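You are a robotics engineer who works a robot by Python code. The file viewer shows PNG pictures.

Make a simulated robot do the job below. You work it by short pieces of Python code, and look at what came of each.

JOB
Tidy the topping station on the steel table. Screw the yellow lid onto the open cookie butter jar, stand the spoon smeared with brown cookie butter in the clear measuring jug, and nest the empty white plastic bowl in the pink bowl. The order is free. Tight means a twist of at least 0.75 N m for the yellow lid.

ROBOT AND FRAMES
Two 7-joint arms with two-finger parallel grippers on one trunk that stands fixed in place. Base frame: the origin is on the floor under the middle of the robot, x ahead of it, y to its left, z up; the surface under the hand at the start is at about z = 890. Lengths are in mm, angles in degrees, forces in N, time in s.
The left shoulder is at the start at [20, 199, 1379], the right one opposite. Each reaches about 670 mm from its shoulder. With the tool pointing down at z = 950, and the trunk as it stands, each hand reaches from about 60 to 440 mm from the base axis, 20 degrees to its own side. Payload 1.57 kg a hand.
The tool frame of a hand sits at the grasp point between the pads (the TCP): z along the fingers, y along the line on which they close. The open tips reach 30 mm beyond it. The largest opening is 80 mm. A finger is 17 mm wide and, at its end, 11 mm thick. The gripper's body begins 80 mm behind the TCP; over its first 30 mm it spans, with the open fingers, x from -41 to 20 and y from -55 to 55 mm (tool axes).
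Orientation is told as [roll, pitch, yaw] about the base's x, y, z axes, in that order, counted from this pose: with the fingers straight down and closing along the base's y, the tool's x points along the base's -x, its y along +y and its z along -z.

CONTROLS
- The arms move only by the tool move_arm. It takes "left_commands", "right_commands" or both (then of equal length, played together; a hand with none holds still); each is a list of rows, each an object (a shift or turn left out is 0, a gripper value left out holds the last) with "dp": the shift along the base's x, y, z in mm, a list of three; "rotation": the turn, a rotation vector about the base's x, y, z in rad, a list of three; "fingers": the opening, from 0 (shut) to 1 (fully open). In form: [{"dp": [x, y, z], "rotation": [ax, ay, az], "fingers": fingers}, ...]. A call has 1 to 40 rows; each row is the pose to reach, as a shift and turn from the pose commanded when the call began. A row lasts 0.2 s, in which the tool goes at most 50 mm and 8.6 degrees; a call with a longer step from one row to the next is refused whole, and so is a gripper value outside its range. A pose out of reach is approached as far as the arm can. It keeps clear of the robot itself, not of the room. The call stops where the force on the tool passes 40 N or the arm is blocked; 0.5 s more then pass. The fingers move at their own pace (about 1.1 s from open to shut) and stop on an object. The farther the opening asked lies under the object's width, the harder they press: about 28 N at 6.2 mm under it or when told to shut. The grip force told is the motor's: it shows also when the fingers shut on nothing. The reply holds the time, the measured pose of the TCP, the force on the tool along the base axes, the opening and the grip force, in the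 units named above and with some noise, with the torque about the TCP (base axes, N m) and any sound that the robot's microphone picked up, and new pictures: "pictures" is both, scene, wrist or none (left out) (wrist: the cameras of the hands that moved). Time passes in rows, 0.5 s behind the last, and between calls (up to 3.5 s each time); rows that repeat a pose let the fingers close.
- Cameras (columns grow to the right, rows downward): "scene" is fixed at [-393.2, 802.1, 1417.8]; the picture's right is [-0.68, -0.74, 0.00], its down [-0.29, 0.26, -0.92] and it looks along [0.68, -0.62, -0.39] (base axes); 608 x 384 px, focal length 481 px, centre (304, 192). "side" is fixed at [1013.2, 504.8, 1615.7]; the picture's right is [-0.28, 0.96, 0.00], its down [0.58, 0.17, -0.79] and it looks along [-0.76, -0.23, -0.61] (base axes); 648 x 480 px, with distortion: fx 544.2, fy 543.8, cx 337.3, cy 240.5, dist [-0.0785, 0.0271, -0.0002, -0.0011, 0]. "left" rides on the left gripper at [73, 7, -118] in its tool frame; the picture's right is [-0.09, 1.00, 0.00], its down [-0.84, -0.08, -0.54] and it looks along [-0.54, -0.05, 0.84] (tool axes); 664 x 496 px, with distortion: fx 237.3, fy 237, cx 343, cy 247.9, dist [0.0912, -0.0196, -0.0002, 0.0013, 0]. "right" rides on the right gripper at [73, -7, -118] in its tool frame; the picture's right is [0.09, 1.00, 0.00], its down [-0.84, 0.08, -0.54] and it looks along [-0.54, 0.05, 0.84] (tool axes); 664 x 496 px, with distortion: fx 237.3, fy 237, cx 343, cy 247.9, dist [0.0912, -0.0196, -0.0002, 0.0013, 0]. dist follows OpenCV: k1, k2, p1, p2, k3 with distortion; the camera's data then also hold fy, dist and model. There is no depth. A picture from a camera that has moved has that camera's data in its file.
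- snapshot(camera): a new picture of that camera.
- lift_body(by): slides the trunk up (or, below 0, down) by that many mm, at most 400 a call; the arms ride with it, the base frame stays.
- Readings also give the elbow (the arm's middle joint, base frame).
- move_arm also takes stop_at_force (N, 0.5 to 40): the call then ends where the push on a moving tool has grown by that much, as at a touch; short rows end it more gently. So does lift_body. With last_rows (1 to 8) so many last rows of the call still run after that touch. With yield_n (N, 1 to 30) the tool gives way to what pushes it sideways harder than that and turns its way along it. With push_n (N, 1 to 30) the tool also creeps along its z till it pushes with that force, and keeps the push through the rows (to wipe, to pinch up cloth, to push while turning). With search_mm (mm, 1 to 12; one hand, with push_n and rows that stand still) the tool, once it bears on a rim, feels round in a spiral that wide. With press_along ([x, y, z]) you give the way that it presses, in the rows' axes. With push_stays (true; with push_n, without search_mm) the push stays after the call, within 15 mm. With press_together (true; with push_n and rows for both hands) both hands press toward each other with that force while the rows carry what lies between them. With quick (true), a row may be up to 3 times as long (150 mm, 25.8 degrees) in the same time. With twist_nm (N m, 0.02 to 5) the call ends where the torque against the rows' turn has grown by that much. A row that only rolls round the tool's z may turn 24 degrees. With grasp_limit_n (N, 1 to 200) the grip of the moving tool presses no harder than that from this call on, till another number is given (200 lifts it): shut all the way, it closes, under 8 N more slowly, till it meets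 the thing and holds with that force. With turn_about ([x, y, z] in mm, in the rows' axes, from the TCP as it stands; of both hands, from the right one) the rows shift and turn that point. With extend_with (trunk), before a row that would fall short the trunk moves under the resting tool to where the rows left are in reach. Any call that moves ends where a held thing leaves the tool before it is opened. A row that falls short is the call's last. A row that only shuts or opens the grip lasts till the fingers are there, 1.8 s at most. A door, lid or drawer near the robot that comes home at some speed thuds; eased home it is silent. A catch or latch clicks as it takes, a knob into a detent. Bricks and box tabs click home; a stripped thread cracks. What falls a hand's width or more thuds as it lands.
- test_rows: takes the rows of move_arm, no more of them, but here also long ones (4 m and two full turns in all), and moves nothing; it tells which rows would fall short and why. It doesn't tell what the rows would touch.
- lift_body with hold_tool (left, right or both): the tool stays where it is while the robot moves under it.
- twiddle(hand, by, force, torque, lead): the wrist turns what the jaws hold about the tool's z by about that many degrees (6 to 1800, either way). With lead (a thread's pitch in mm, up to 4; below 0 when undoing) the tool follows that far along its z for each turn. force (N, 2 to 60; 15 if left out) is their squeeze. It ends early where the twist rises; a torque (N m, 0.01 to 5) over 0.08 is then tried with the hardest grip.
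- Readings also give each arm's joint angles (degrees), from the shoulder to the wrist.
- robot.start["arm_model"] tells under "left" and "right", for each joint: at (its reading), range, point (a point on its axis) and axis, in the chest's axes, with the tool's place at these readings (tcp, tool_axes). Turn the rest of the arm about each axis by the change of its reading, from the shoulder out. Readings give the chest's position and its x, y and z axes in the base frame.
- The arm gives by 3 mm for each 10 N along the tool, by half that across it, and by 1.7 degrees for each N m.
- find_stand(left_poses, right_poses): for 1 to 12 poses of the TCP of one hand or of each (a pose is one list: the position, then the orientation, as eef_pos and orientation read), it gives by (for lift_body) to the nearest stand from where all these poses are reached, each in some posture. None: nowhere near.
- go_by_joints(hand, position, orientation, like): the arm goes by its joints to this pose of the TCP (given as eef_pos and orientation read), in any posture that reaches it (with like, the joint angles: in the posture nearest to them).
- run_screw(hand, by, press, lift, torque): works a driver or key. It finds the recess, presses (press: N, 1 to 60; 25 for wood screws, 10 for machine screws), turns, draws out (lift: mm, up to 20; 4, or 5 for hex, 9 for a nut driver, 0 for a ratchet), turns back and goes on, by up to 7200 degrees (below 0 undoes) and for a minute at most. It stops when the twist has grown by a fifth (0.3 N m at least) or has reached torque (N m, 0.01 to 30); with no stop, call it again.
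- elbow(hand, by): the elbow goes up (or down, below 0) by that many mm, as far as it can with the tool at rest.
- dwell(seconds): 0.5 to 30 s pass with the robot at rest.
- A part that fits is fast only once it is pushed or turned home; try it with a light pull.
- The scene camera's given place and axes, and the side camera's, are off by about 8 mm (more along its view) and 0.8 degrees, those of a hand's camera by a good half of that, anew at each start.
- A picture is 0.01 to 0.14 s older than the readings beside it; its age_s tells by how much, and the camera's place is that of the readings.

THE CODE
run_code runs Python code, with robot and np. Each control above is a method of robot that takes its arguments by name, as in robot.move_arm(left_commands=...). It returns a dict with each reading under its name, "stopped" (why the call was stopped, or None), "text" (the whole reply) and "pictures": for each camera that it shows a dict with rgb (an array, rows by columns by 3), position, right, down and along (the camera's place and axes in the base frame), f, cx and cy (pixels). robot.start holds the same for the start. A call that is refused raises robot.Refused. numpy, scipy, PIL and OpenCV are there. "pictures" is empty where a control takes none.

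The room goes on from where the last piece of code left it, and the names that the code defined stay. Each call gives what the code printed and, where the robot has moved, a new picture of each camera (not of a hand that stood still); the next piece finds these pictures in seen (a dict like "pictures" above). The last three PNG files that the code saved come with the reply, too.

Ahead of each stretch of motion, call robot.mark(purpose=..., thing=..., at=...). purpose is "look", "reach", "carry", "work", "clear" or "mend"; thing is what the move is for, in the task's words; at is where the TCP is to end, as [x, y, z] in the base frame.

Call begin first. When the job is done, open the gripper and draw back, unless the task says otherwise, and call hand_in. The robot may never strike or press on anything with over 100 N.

Request:
begin()

```text
The code runs in /workdir/runs/start0.
time_s: 0.0
left_eef_pos: [261.3, 230.8, 1196.4]
left_orientation: [0.0, 0.0, -0.1]
left_wrist_force: [-0.4, -0.2, 0.6]
left_wrist_torque: [0.01, -0.01, 0.02]
left_opening: 80.1
left_finger_force: 0.1
left_joint angles: [68.9, 65.0, -58.1, 129.2, -88.9, 105.3, -118.1]
left_elbow: [140.1, 405.2, 1347.8]
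right_eef_pos: [348.8, -19.1, 1202.1]
right_orientation: [0.0, 0.0, 0.0]
right_wrist_force: [0.1, 0.2, 0.0]
right_wrist_torque: [-0.01, -0.04, 0.0]
right_opening: 79.7
right_finger_force: 0.0
right_joint angles: [84.6, 10.3, -74.8, 84.5, -96.8, 103.6, -107.3]
right_elbow: [256.3, -220.6, 1363.1]
trunk travel left (down, up): [-754.0, 486.0]
chest position: [1.2, -0.2, 1379.4]
chest axes: [[1.0, 0.0, 0.0], [0.0, 1.0, 0.0], [0.0, 0.0, 1.0]]
at 0 s; pictures: scene, right, left, side
```

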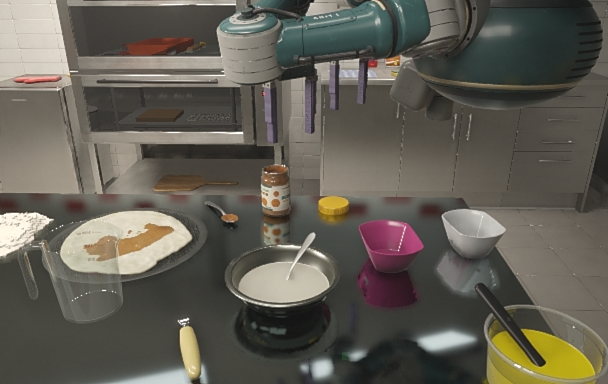

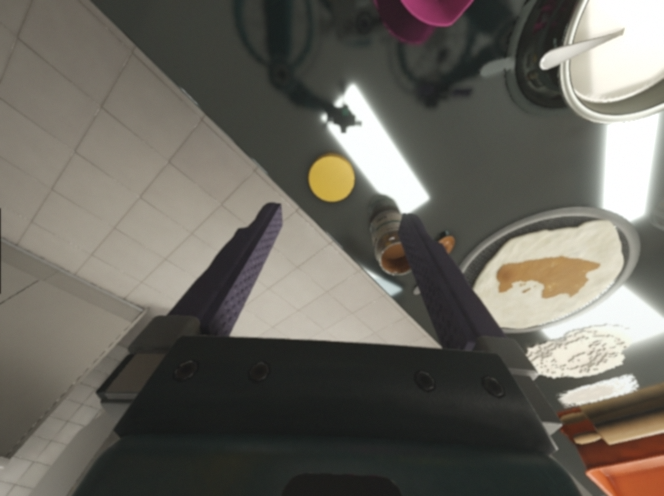

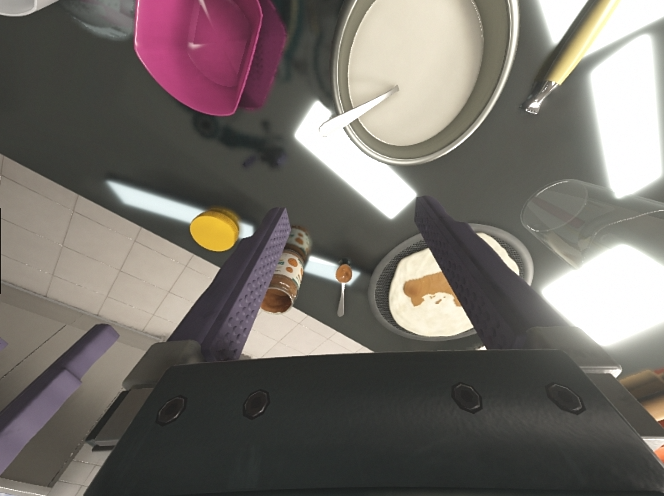

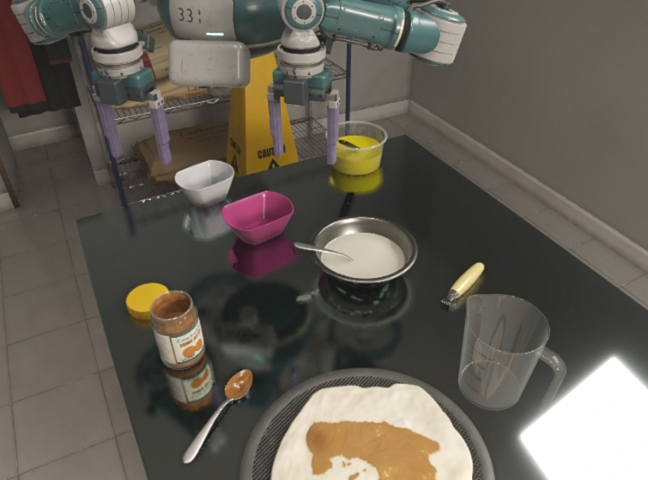

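```python
import numpy as np, cv2
from PIL import Image
S=robot.start
print(S.keys())
for k,v in S['pictures'].items():
    print(k,{a:(b if a!='rgb' else b.shape) for a,b in v.items()})
print(S['arm_model'])
def crop(p,box,sc,name):
    im=Image.fromarray(p['rgb']).crop(box); im=im.resize((im.width*sc,im.height*sc),Image.BICUBIC); im.save(name)
crop(S['pictures']['side'],(0,0,648,480),2,'a.png')
crop(S['pictures']['scene'],(0,100,608,384),3,'b.png')
```

```text
dict_keys(['stopped', 'text', 'time_s', 'left_eef_pos', 'left_orientation', 'left_wrist_force', 'left_wrist_torque', 'left_opening', 'left_finger_force', 'left_joint angles', 'left_elbow', 'right_eef_pos', 'right_orientation', 'right_wrist_force', 'right_wrist_torque', 'right_opening', 'right_finger_force', 'right_joint angles', 'right_elbow', 'trunk travel left (down, up)', 'chest position', 'chest axes', 'pictures', 'arm_model'])
scene {'position': array([-393.2,  802.1, 1417.8]), 'right': array([-0.6762, -0.7368,  0.    ]), 'down': array([-0.2865,  0.2629, -0.9213]), 'along': array([ 0.6788, -0.623 , -0.3888]), 'f': 481.4, 'cx': 304.0, 'cy': 192.0, 'age_s': 0.079, 'rgb': (384, 608, 3)}
right {'position': array([ 275.5,  -25.5, 1318.6]), 'right': array([-0.0922,  0.9958, -0.0013]), 'down': array([0.8373, 0.0782, 0.5412]), 'along': array([ 0.539 ,  0.0488, -0.8409]), 'f': 237.3, 'cx': 343.0, 'cy': 247.9, 'fy': 237.0, 'dist': array([ 0.0912, -0.0196, -0.0002,  0.0013,  0.    ]), 'model': 'radial', 'age_s': 0.084, 'rgb': (496, 664, 3)}
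left {'position': array([ 188.5,  237.4, 1315.2]), 'right': array([ 0.0911,  0.9958, -0.0016]), 'down': array([ 0.8369, -0.0757,  0.542 ]), 'along': array([ 0.5398, -0.0508, -0.8403]), 'f': 237.3, 'cx': 343.0, 'cy': 247.9, 'fy': 237.0, 'dist': array([ 0.0912, -0.0196, -0.0002,  0.0013,  0.    ]), 'model': 'radial', 'age_s': 0.069, 'rgb': (496, 664, 3)}
side {'position': array([1013.2,  504.8, 1615.7]), 'right': array([-0.2833,  0.959 ,  0.    ]), 'down': array([ 0.5824,  0.172 , -0.7945]), 'along': array([-0.7619, -0.225 , -0.6073]), 'f': 544.2, 'cx': 337.3, 'cy': 240.5, 'fy': 543.8, 'dist': array([-0.0785,  0.0271, -0.0002, -0.0011,  0.    ]), 'model': 'radial', 'age_s': 0.067, 'rgb': (480, 648, 3)}
{'left': {'at': [68.85, 65.0, -58.05, 129.18, -88.89, 105.3, -118.1], 'range': [[-66.0, 170.0], [-23.0, 147.0], [-147.0, 147.0], [2.0, 144.0], [-164.0, 164.0], [-115.0, 115.0], [-172.0, 172.0]], 'point': [[20.0, 137.8, 0.0], [20.0, 198.9, 0.0], [48.3, 264.0, -10.9], [138.1, 406.3, -30.8], [193.3, 358.7, -11.7], [261.6, 231.0, 27.9], [261.5, 231.0, -27.1]], 'axis': [[0.0, -1.0, 0.0], [0.3608, 0.0, 0.9327], [-0.3942, -0.9063, 0.1525], [0.1412, -0.2237, -0.9644], [-0.4549, 0.8506, -0.2639], [0.8819, 0.4715, -0.0003], [0.0002, 0.0002, 1.0]], 'slides': [False, False, False, False, False, False, False], 'tcp': [261.5, 230.9, -182.1], 'tool_axes': [[-1.0, -0.0005, 0.0002], [-0.0005, 1.0, -0.0002], [-0.0002, -0.0002, -1.0]]}, 'right': {'at': [84.59, 10.32, -74.79, 84.53, -96.84, 103.59, -107.31], 'range': [[-66.0, 170.0], [-23.0, 147.0], [-147.0, 147.0], [2.0, 144.0], [-164.0, 164.0], [-115.0, 115.0], [-172.0, 172.0]], 'point': [[20.0, -137.8, 0.0], [20.0, -198.9, 0.0], [90.3, -211.8, -6.7], [259.4, -216.9, -15.8], [304.9, -158.4, -2.2], [348.4, -19.1, 33.1], [348.4, -19.1, -21.9]],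 'axis': [[0.0, -1.0, 0.0], [-0.0944, 0.0, -0.9955], [0.9794, -0.1791, -0.0928], [0.0443, -0.2581, 0.9651], [0.2894, 0.9279, 0.2349], [-0.9547, 0.2977, -0.0001], [0.0001, 0.0, -1.0]], 'slides': [False, False, False, False, False, False, False], 'tcp': [348.4, -19.1, -176.9], 'tool_axes': [[-1.0, 0.0002, -0.0001], [0.0002, 1.0, 0.0], [0.0001, 0.0, -1.0]]}}
at 0 s; pictures: a.png, b.png
```

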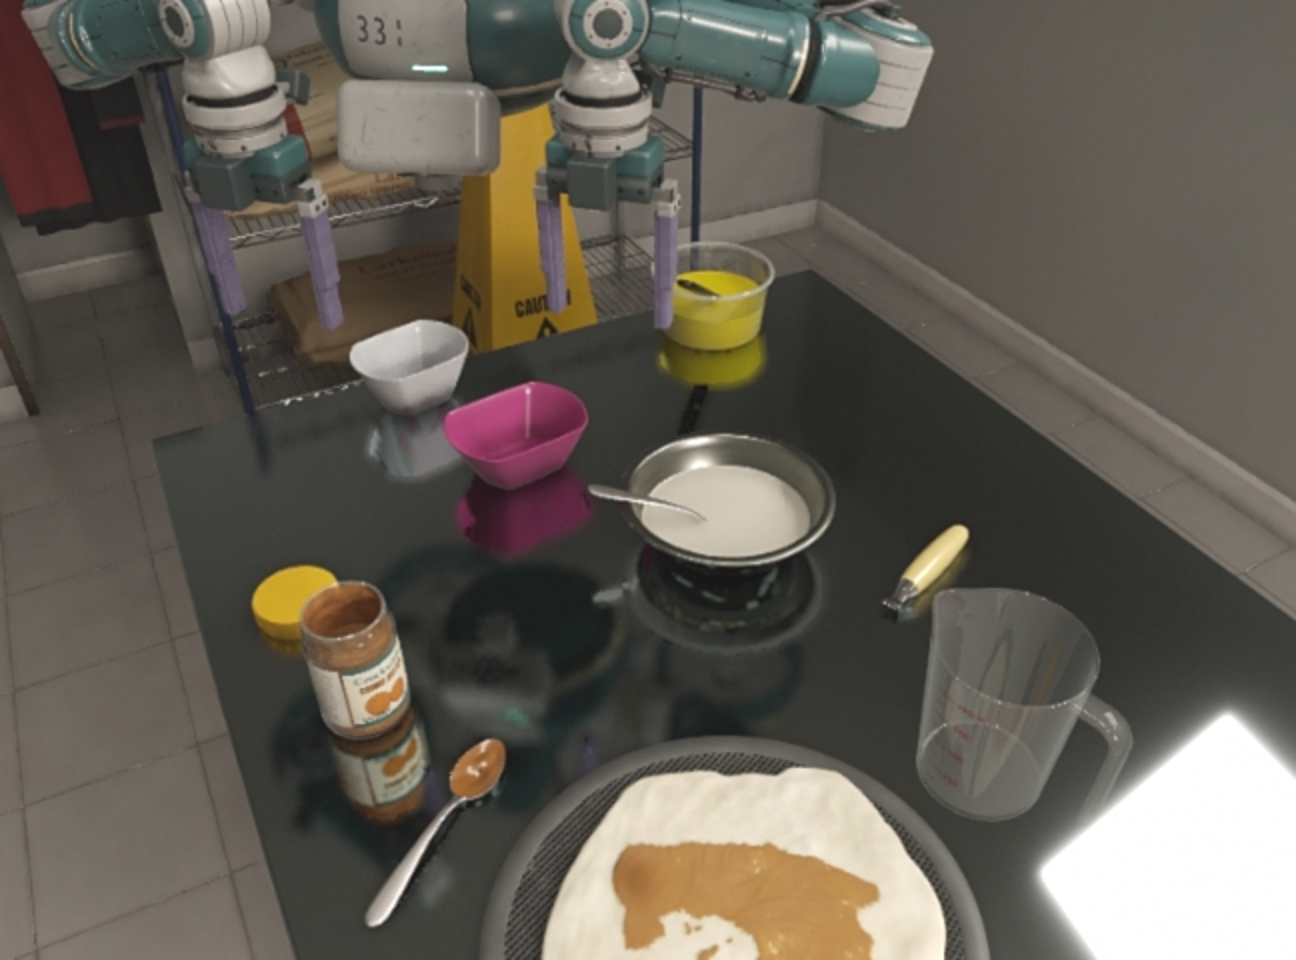

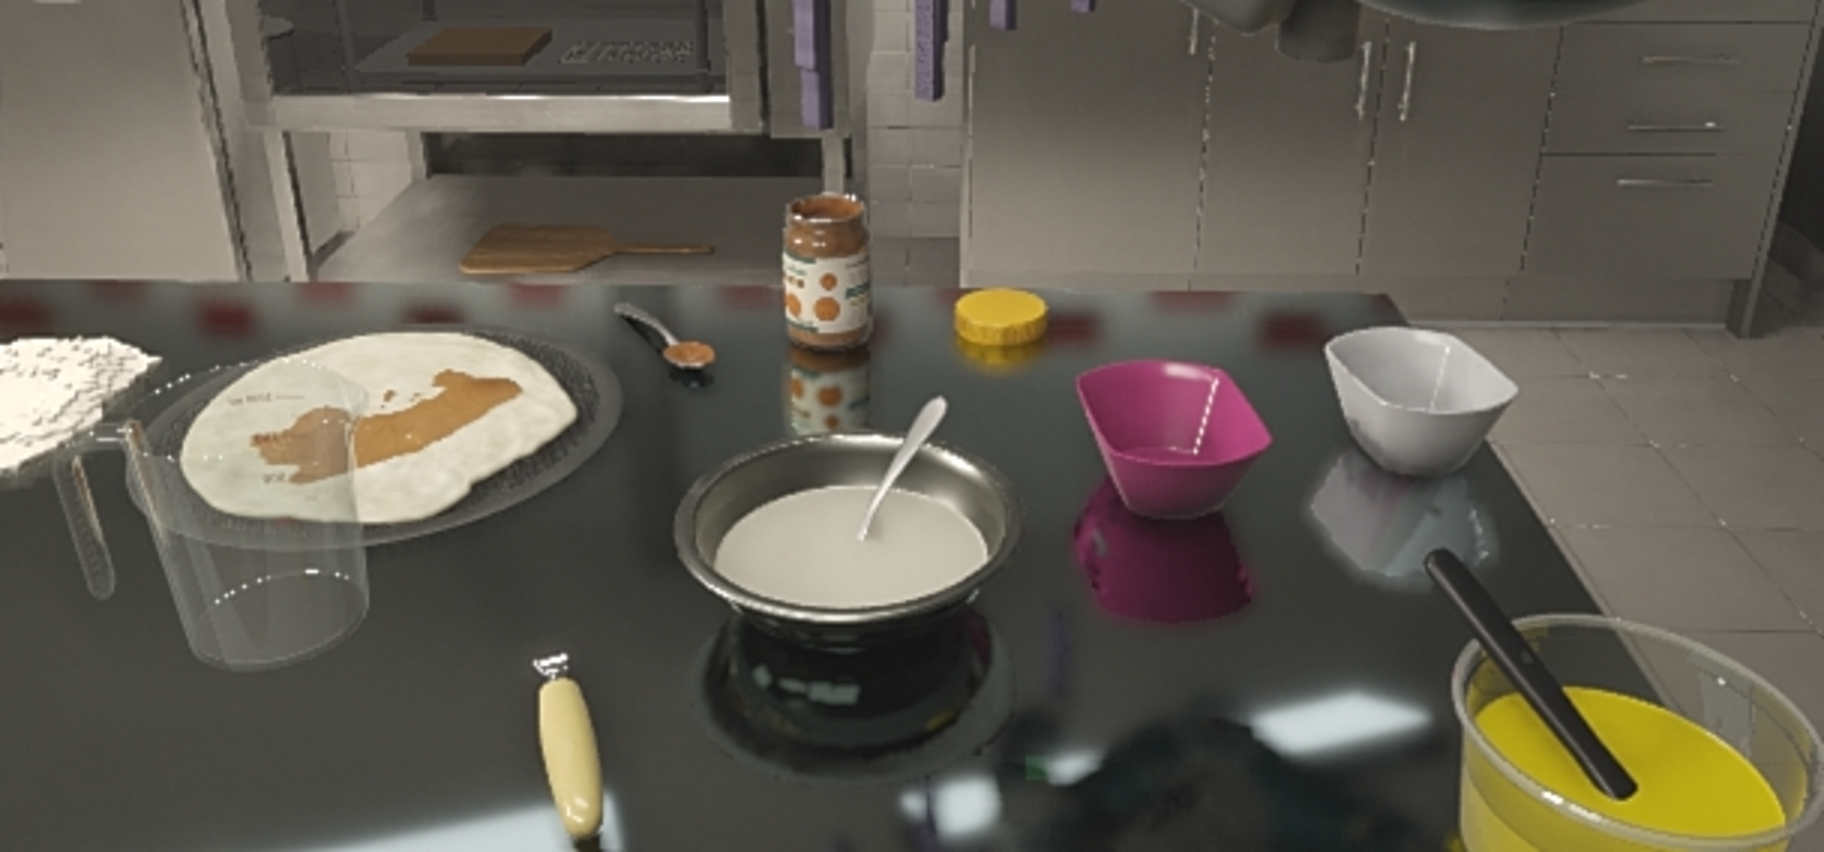

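```python
from scipy.spatial.transform import Rotation as Rot
from scipy.optimize import least_squares
def KD(p):
    K=np.array([[p['f'],0,p['cx']],[0,p.get('fy',p['f']),p['cy']],[0,0,1.]])
    D=np.array(p.get('dist',np.zeros(5)),float)
    return K,D
def RC(p): return np.array([p['right'],p['down'],p['along']],float)
def ray(p,uv):
    K,D=KD(p)
    n=cv2.undistortPointsIter(np.array([[uv]],float),K,D,None,None,(3,100,1e-9))[0,0]
    d=RC(p).T@np.array([n[0],n[1],1.]); return np.array(p['position'],float),d/np.linalg.norm(d)
def onz(p,uv,z):
    o,d=ray(p,uv); return o+d*(z-o[2])/d[2]
def proj(p,X):
    X=np.atleast_2d(np.array(X,float)); K,D=KD(p)
    c=(X-p['position'])@RC(p).T
    return cv2.projectPoints(c,np.zeros(3),np.zeros(3),K,D)[0][:,0]
def tri(obs):
    A=np.zeros((3,3));b=np.zeros(3)
    for p,uv in obs:
        o,d=ray(p,uv);M=np.eye(3)-np.outer(d,d);A+=M;b+=M@o
    X=np.linalg.solve(A,b)
    return X.round(1),[np.round(proj(p,X)[0]-uv,1) for p,uv in obs]
P0=S['pictures']
sc,sd,L,R=P0['scene'],P0['side'],P0['left'],P0['right']
print('lid top',tri([(sc,(333.5,201.5)),(sd,(147,297)),(L,(213,231)),(R,(331,178))]))
print('jar top',tri([(sc,(275.5,169)),(sd,(172,305)),(L,(277,300)),(R,(396,259))]))
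print('spoon bowl',tri([(sc,(229.5,218)),(sd,(239,384)),(L,(344,273))]))
print('spoon end',tri([(sc,(206,202)),(sd,(186,461)),(L,(340,316))]))
def crops(lst,name,size=600):
    ims=[]
    for p,c,h in lst:
        x0,y0=int(c[0]-h),int(c[1]-h)
        im=Image.fromarray(p['rgb']).crop((x0,y0,x0+2*h,y0+2*h)).resize((size,size),Image.BICUBIC)
        a=np.array(im); s=size/(2*h)
        st=10 if h<=60 else 20
        for x in range((x0//st+1)*st,x0+2*h,st):
            X=int((x-x0+.5)*s); cv2.line(a,(X,0),(X,8),(0,255,0),1); cv2.putText(a,str(x),(X-12,20),0,.35,(0,255,0),1)
        for y in range((y0//st+1)*st,y0+2*h,st):
            Y=int((y-y0+.5)*s); cv2.line(a,(0,Y),(8,Y),(0,255,0),1); cv2.putText(a,str(y),(10,Y+4),0,.35,(0,255,0),1)
        ims.append(a)
    Image.fromarray(np.hstack(ims)).save(name)
crops([(sc,(300,195),50),(sd,(170,325),55),(R,(370,215),70)],'a.png')
crops([(sc,(430,240),80),(sd,(235,205),70),(L,(170,80),130)],'b.png')
crops([(sc,(75,275),60),(sd,(510,350),70),(L,(584,220),80)],'c.png')
```

```text
lid top (array([399.2, -38.9, 906. ]), [array([ 2.5, -0.6]), array([6.7, 3. ]), array([-1.4,  4.3]), array([-2. ,  0.1])])
jar top (array([ 491.8,   82.5, 1003.4]), [array([ 1.3, -1.2]), array([4.4, 4.4]), array([-3.7,  1.3]), array([1.3, 0.6])])
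spoon bowl (array([527.3, 203.8, 894.9]), [array([ 1.7, -1.6]), array([5.1, 3.1]), array([-1.8,  0.6])])
spoon end (array([672.4, 182.2, 886.4]), [array([ 1.5, -2.2]), array([4.4, 3.8]), array([-0.9, -0.6])])
at 0 s; pictures: a.png, b.png, c.png
```

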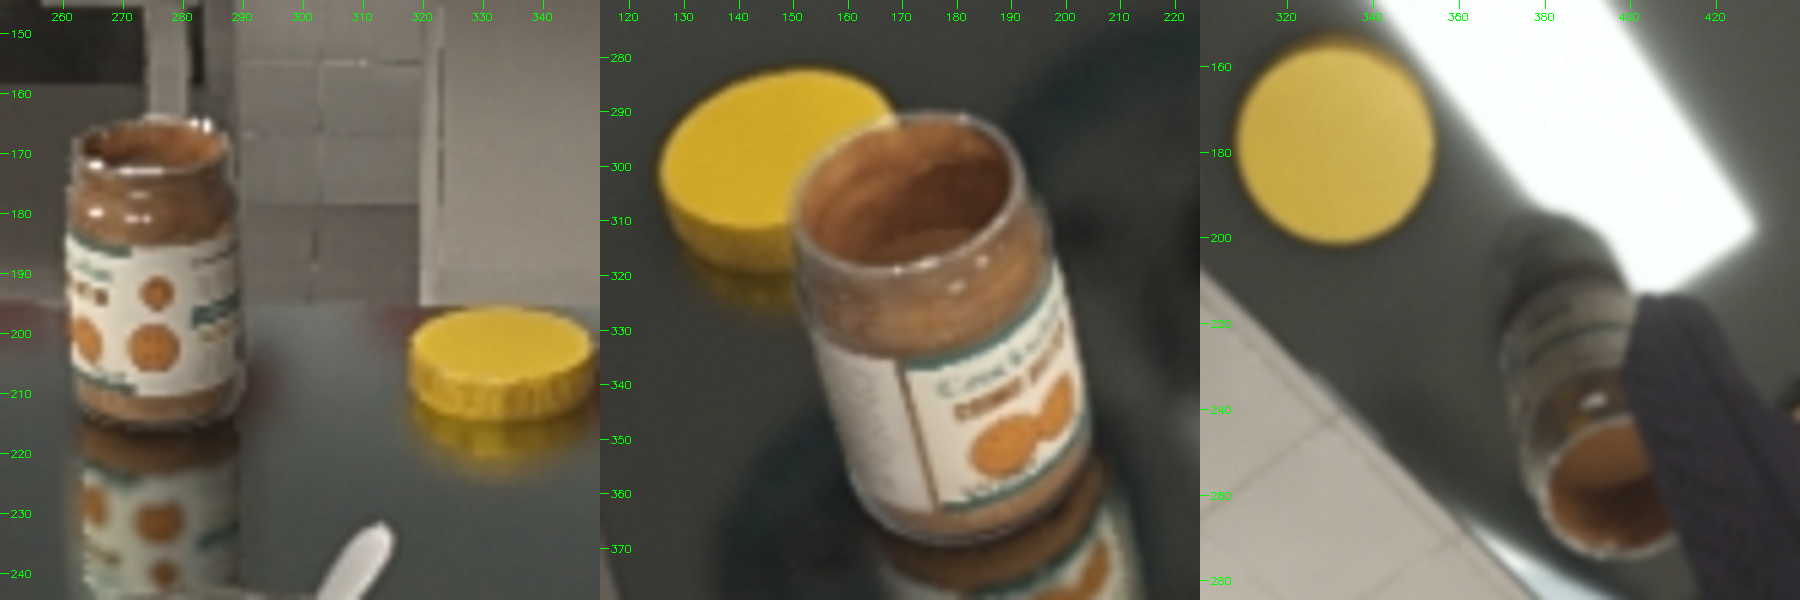

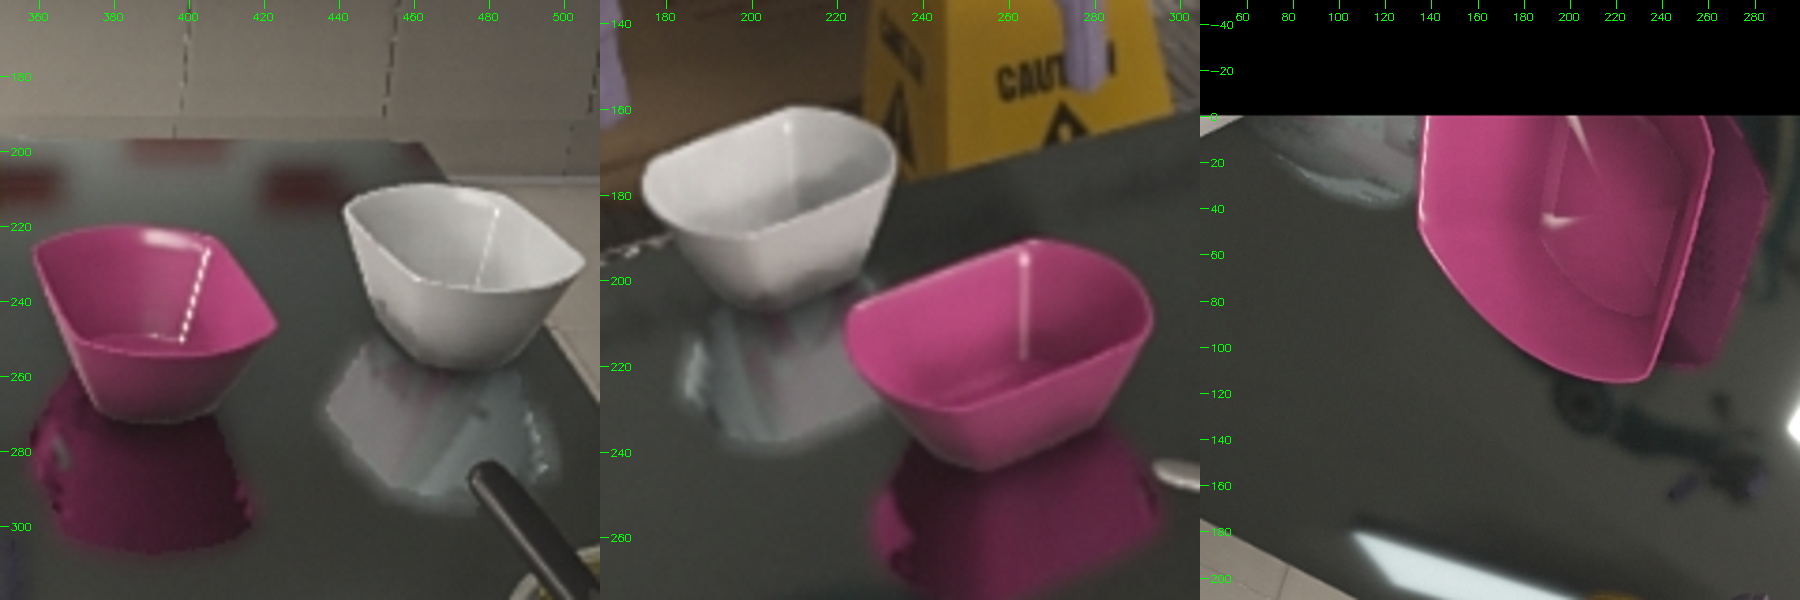

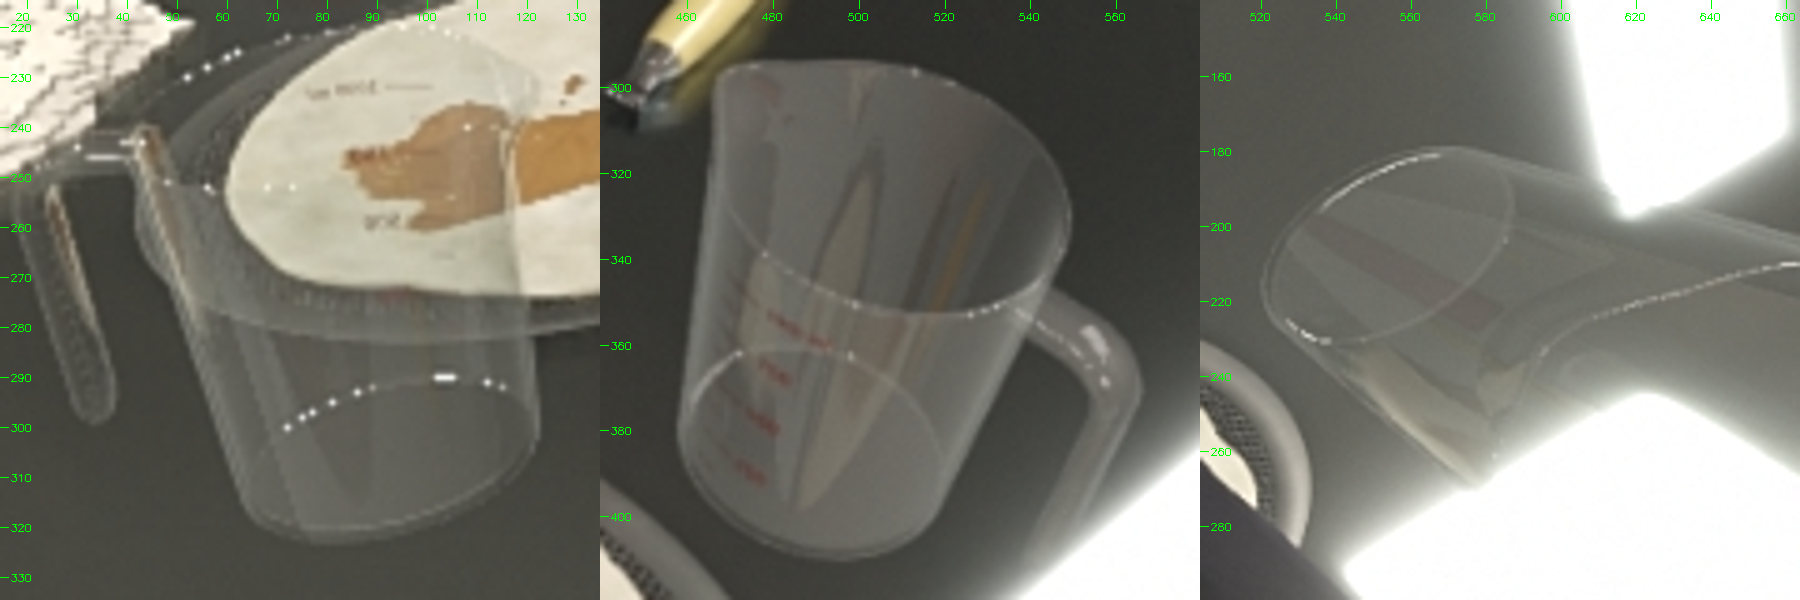

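```python
def ortho(p,z,xr,yr,res,grid=50):
    xs=np.arange(xr[1],xr[0],-res); ys=np.arange(yr[1],yr[0],-res)
    Y,X=np.meshgrid(ys,xs); Pw=np.stack([X.ravel(),Y.ravel(),np.full(X.size,float(z))],1)
    c=(Pw-p['position'])@RC(p).T
    uv=proj(p,Pw); bad=(c[:,2]<1)|(np.hypot(c[:,0],c[:,1])>1.9*c[:,2]); uv[bad]=-10
    a=cv2.remap(p['rgb'],uv[:,0].reshape(X.shape).astype('f4'),uv[:,1].reshape(X.shape).astype('f4'),cv2.INTER_CUBIC)
    for x in range(int(np.ceil(xr[0]/grid)*grid),int(xr[1]),grid):
        r=int(round((xr[1]-x)/res)); cv2.putText(a,str(x),(2,r+4),0,.35,(0,255,0),1)
        for y in range(int(np.ceil(yr[0]/grid)*grid),int(yr[1]),grid):
            cc=int(round((yr[1]-y)/res)); cv2.circle(a,(cc,r),1,(0,255,0),-1)
    for y in range(int(np.ceil(yr[0]/grid)*grid),int(yr[1]),grid):
        cc=int(round((yr[1]-y)/res)); cv2.putText(a,str(y),(cc-12,10),0,.35,(0,255,0),1)
    return a
Image.fromarray(np.hstack([ortho(p,890,(-300,800),(-300,900),1.3,100) for p in (sc,sd)])).save('a.png')
crops([(sc,(315,110),60),(sd,(135,135),50),(sd,(305,135),50)],'b.png')
for h in ('left','right'):
    t=np.array(S[h+'_eef_pos'])
    for s in (-1,1):
        X=t+[0,s*45.5,-30]; print(h,s,proj(sc,X),proj(sd,X),proj(L,X),proj(R,X))
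```

```text
left -1 [[310.17693334 130.64500561]] [[282.01995173 160.14338156]] [[278.63380629 225.35128074]] [[767.31311812  92.20135976]]
left 1 [[273.46190872 139.88906927]] [[333.58291609 167.7127308 ]] [[410.32650041 214.48931249]] [[844.3870786  130.88328593]]
right -1 [[361.82967218 101.53294442]] [[124.3452418  161.75735996]] [[  8.52965213 340.80569274]] [[275.33871701 216.74081482]]
right 1 [[335.03996609 107.43443123]] [[171.81019196 169.13334613]] [[116.43310463 332.04848923]] [[408.33774839 227.86608391]]
at 0 s; pictures: a.png, b.png
```

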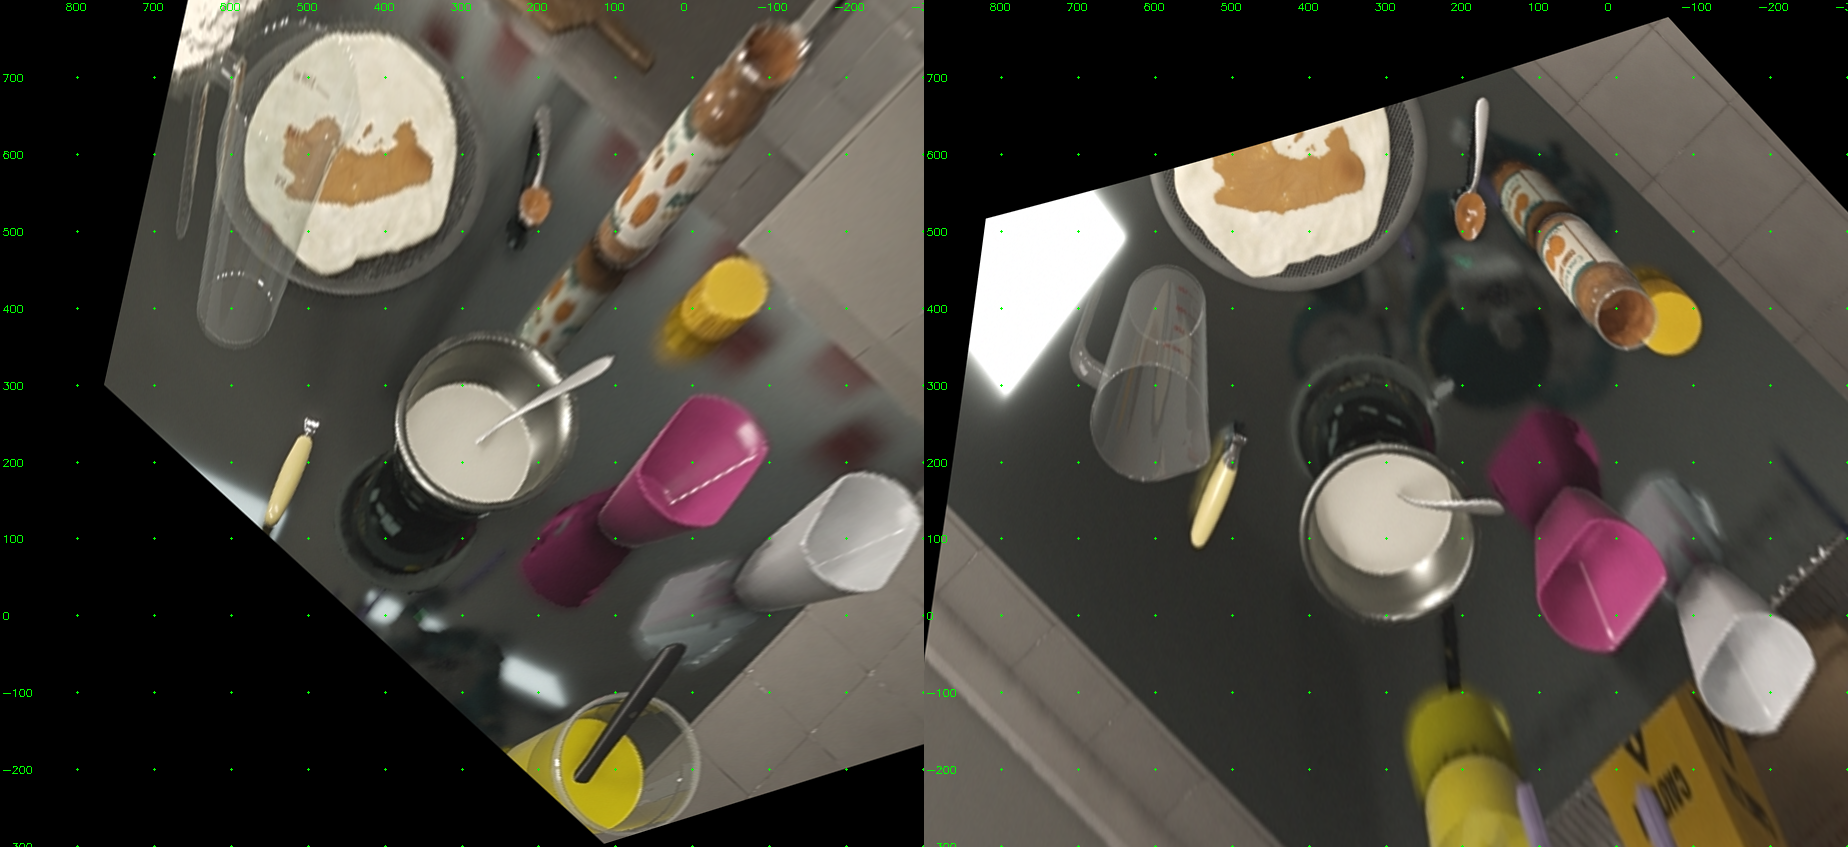

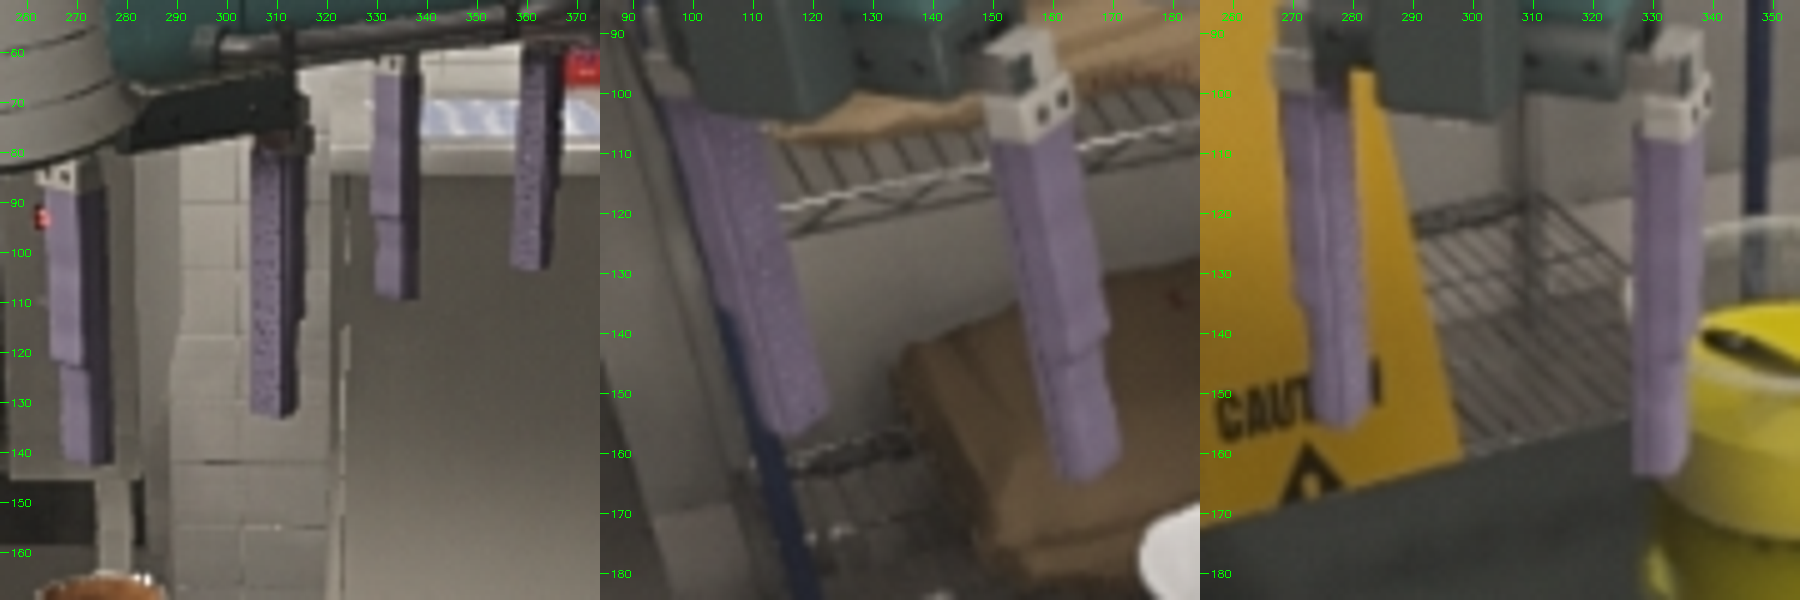

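```python
crops([(L,(275,230),40),(L,(425,215),40),(L,(100,340),40)],'a.png')
crops([(R,(270,220),40),(R,(420,240),40),(R,(585,50),50)],'b.png')
crops([(L,(310,285),50),(L,(360,110),50),(L,(215,230),40)],'c.png')
for h,p in (('left',L),('right',R)):
    t=np.array(S[h+'_eef_pos'])
    for s in (-1,1):
        print(h,s,[proj(p,t+[dx,s*yy,-30]).round(1).tolist() for dx,yy in ((-8.5,40),(-8.5,51),(8.5,40))])
```

```text
left -1 [[[283.6, 213.6]], [[267.5, 214.8]], [[289.1, 235.3]]]
left 1 [[[402.7, 203.4]], [[419.8, 201.9]], [[401.5, 226.3]]]
right -1 [[[283.1, 205.7]], [[265.8, 204.1]], [[284.2, 228.6]]]
right 1 [[[403.3, 216.0]], [[419.7, 217.3]], [[397.7, 237.8]]]
at 0 s; pictures: a.png, b.png, c.png
```

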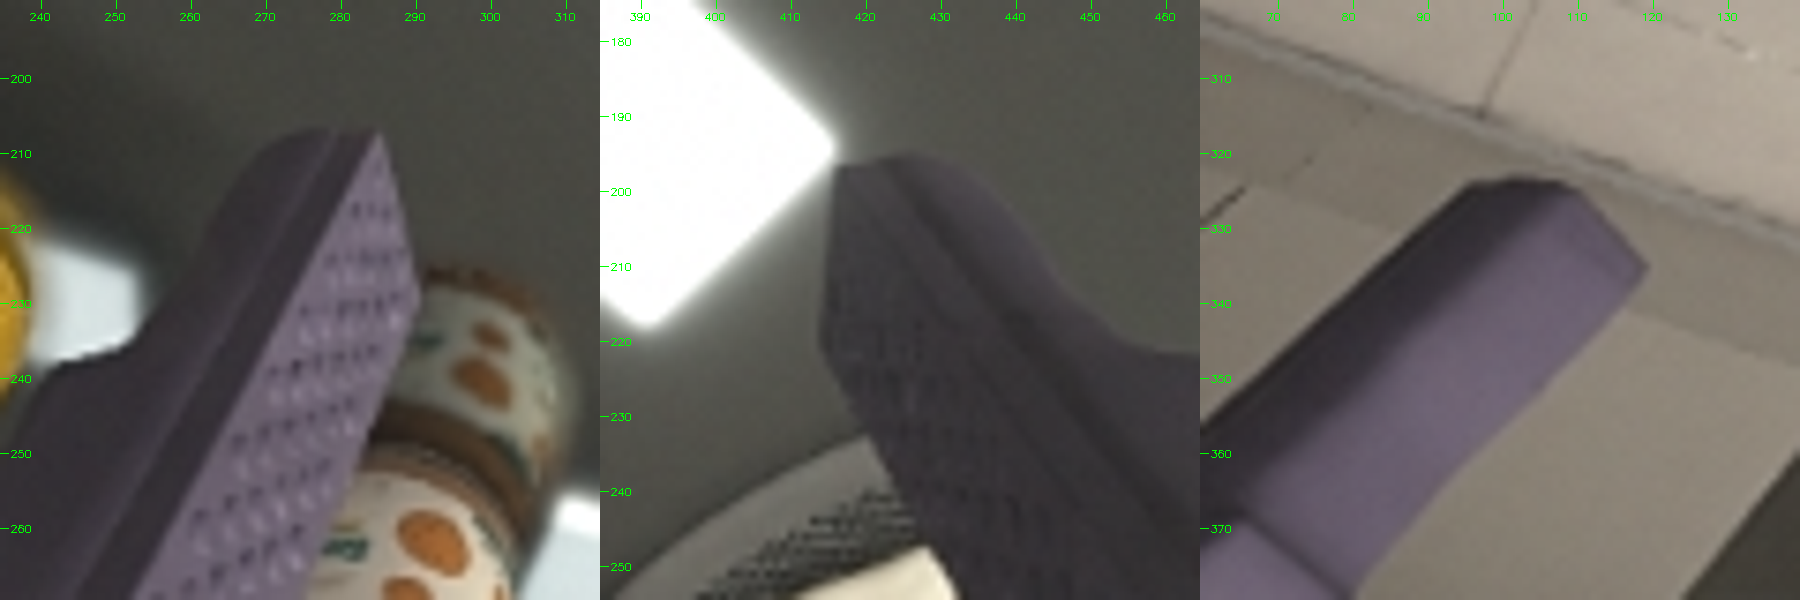

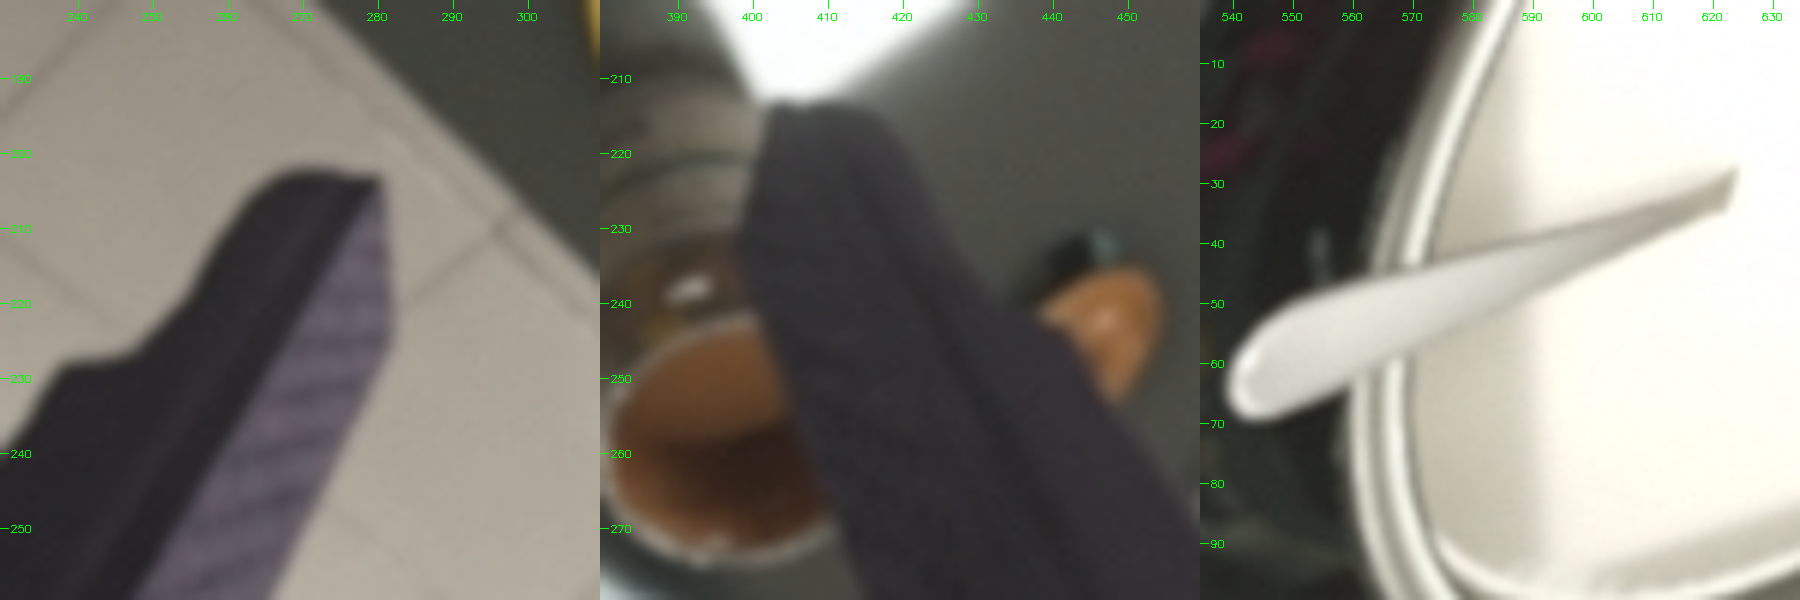

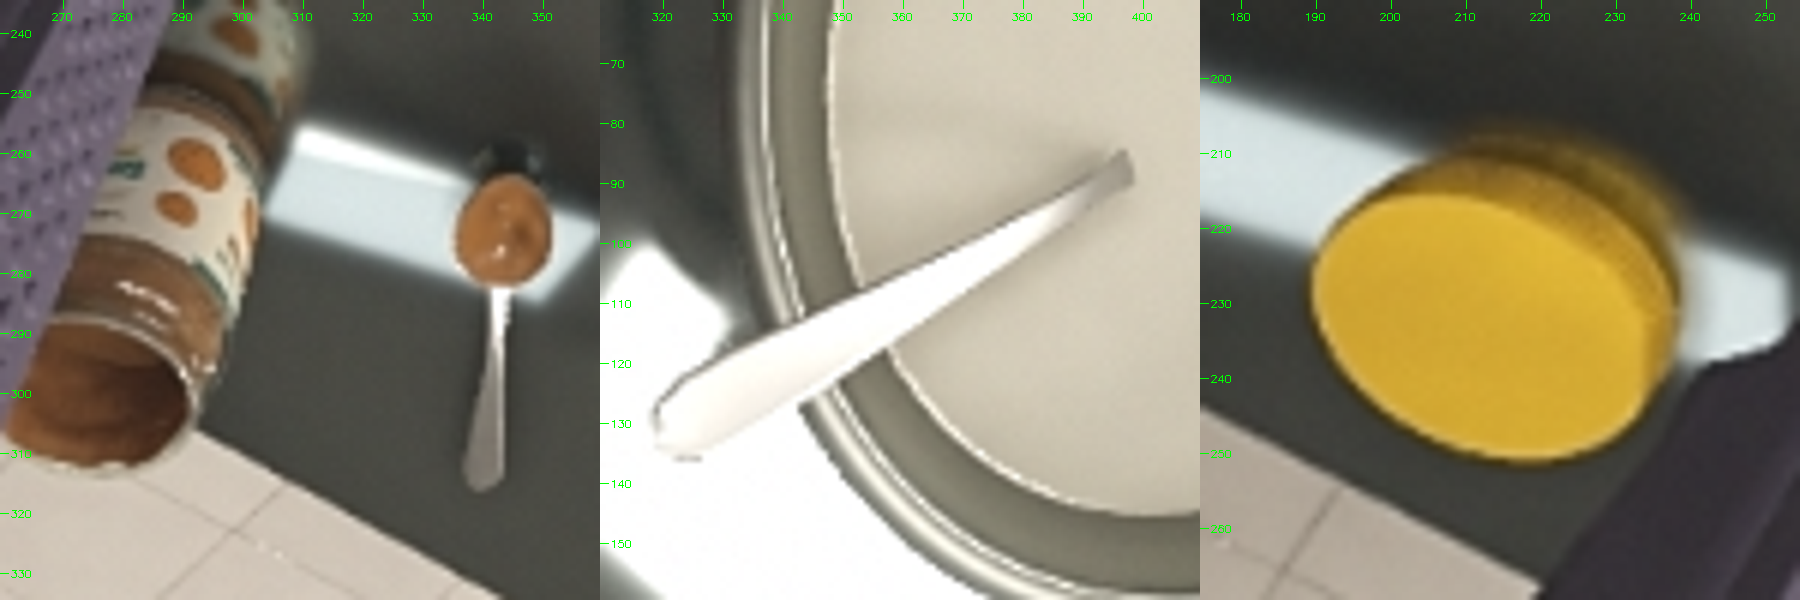

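```python
crops([(sc,(300,255),40),(sd,(325,250),40),(sc,(220,212),25)],'a.png')
crops([(sc,(188,348),40),(sd,(463,283),35),(L,(545,90),40)],'b.png')
crops([(sd,(218,415),55),(L,(215,405),55),(L,(515,400),70)],'c.png')
```

```text
at 0 s; pictures: a.png, b.png, c.png
```

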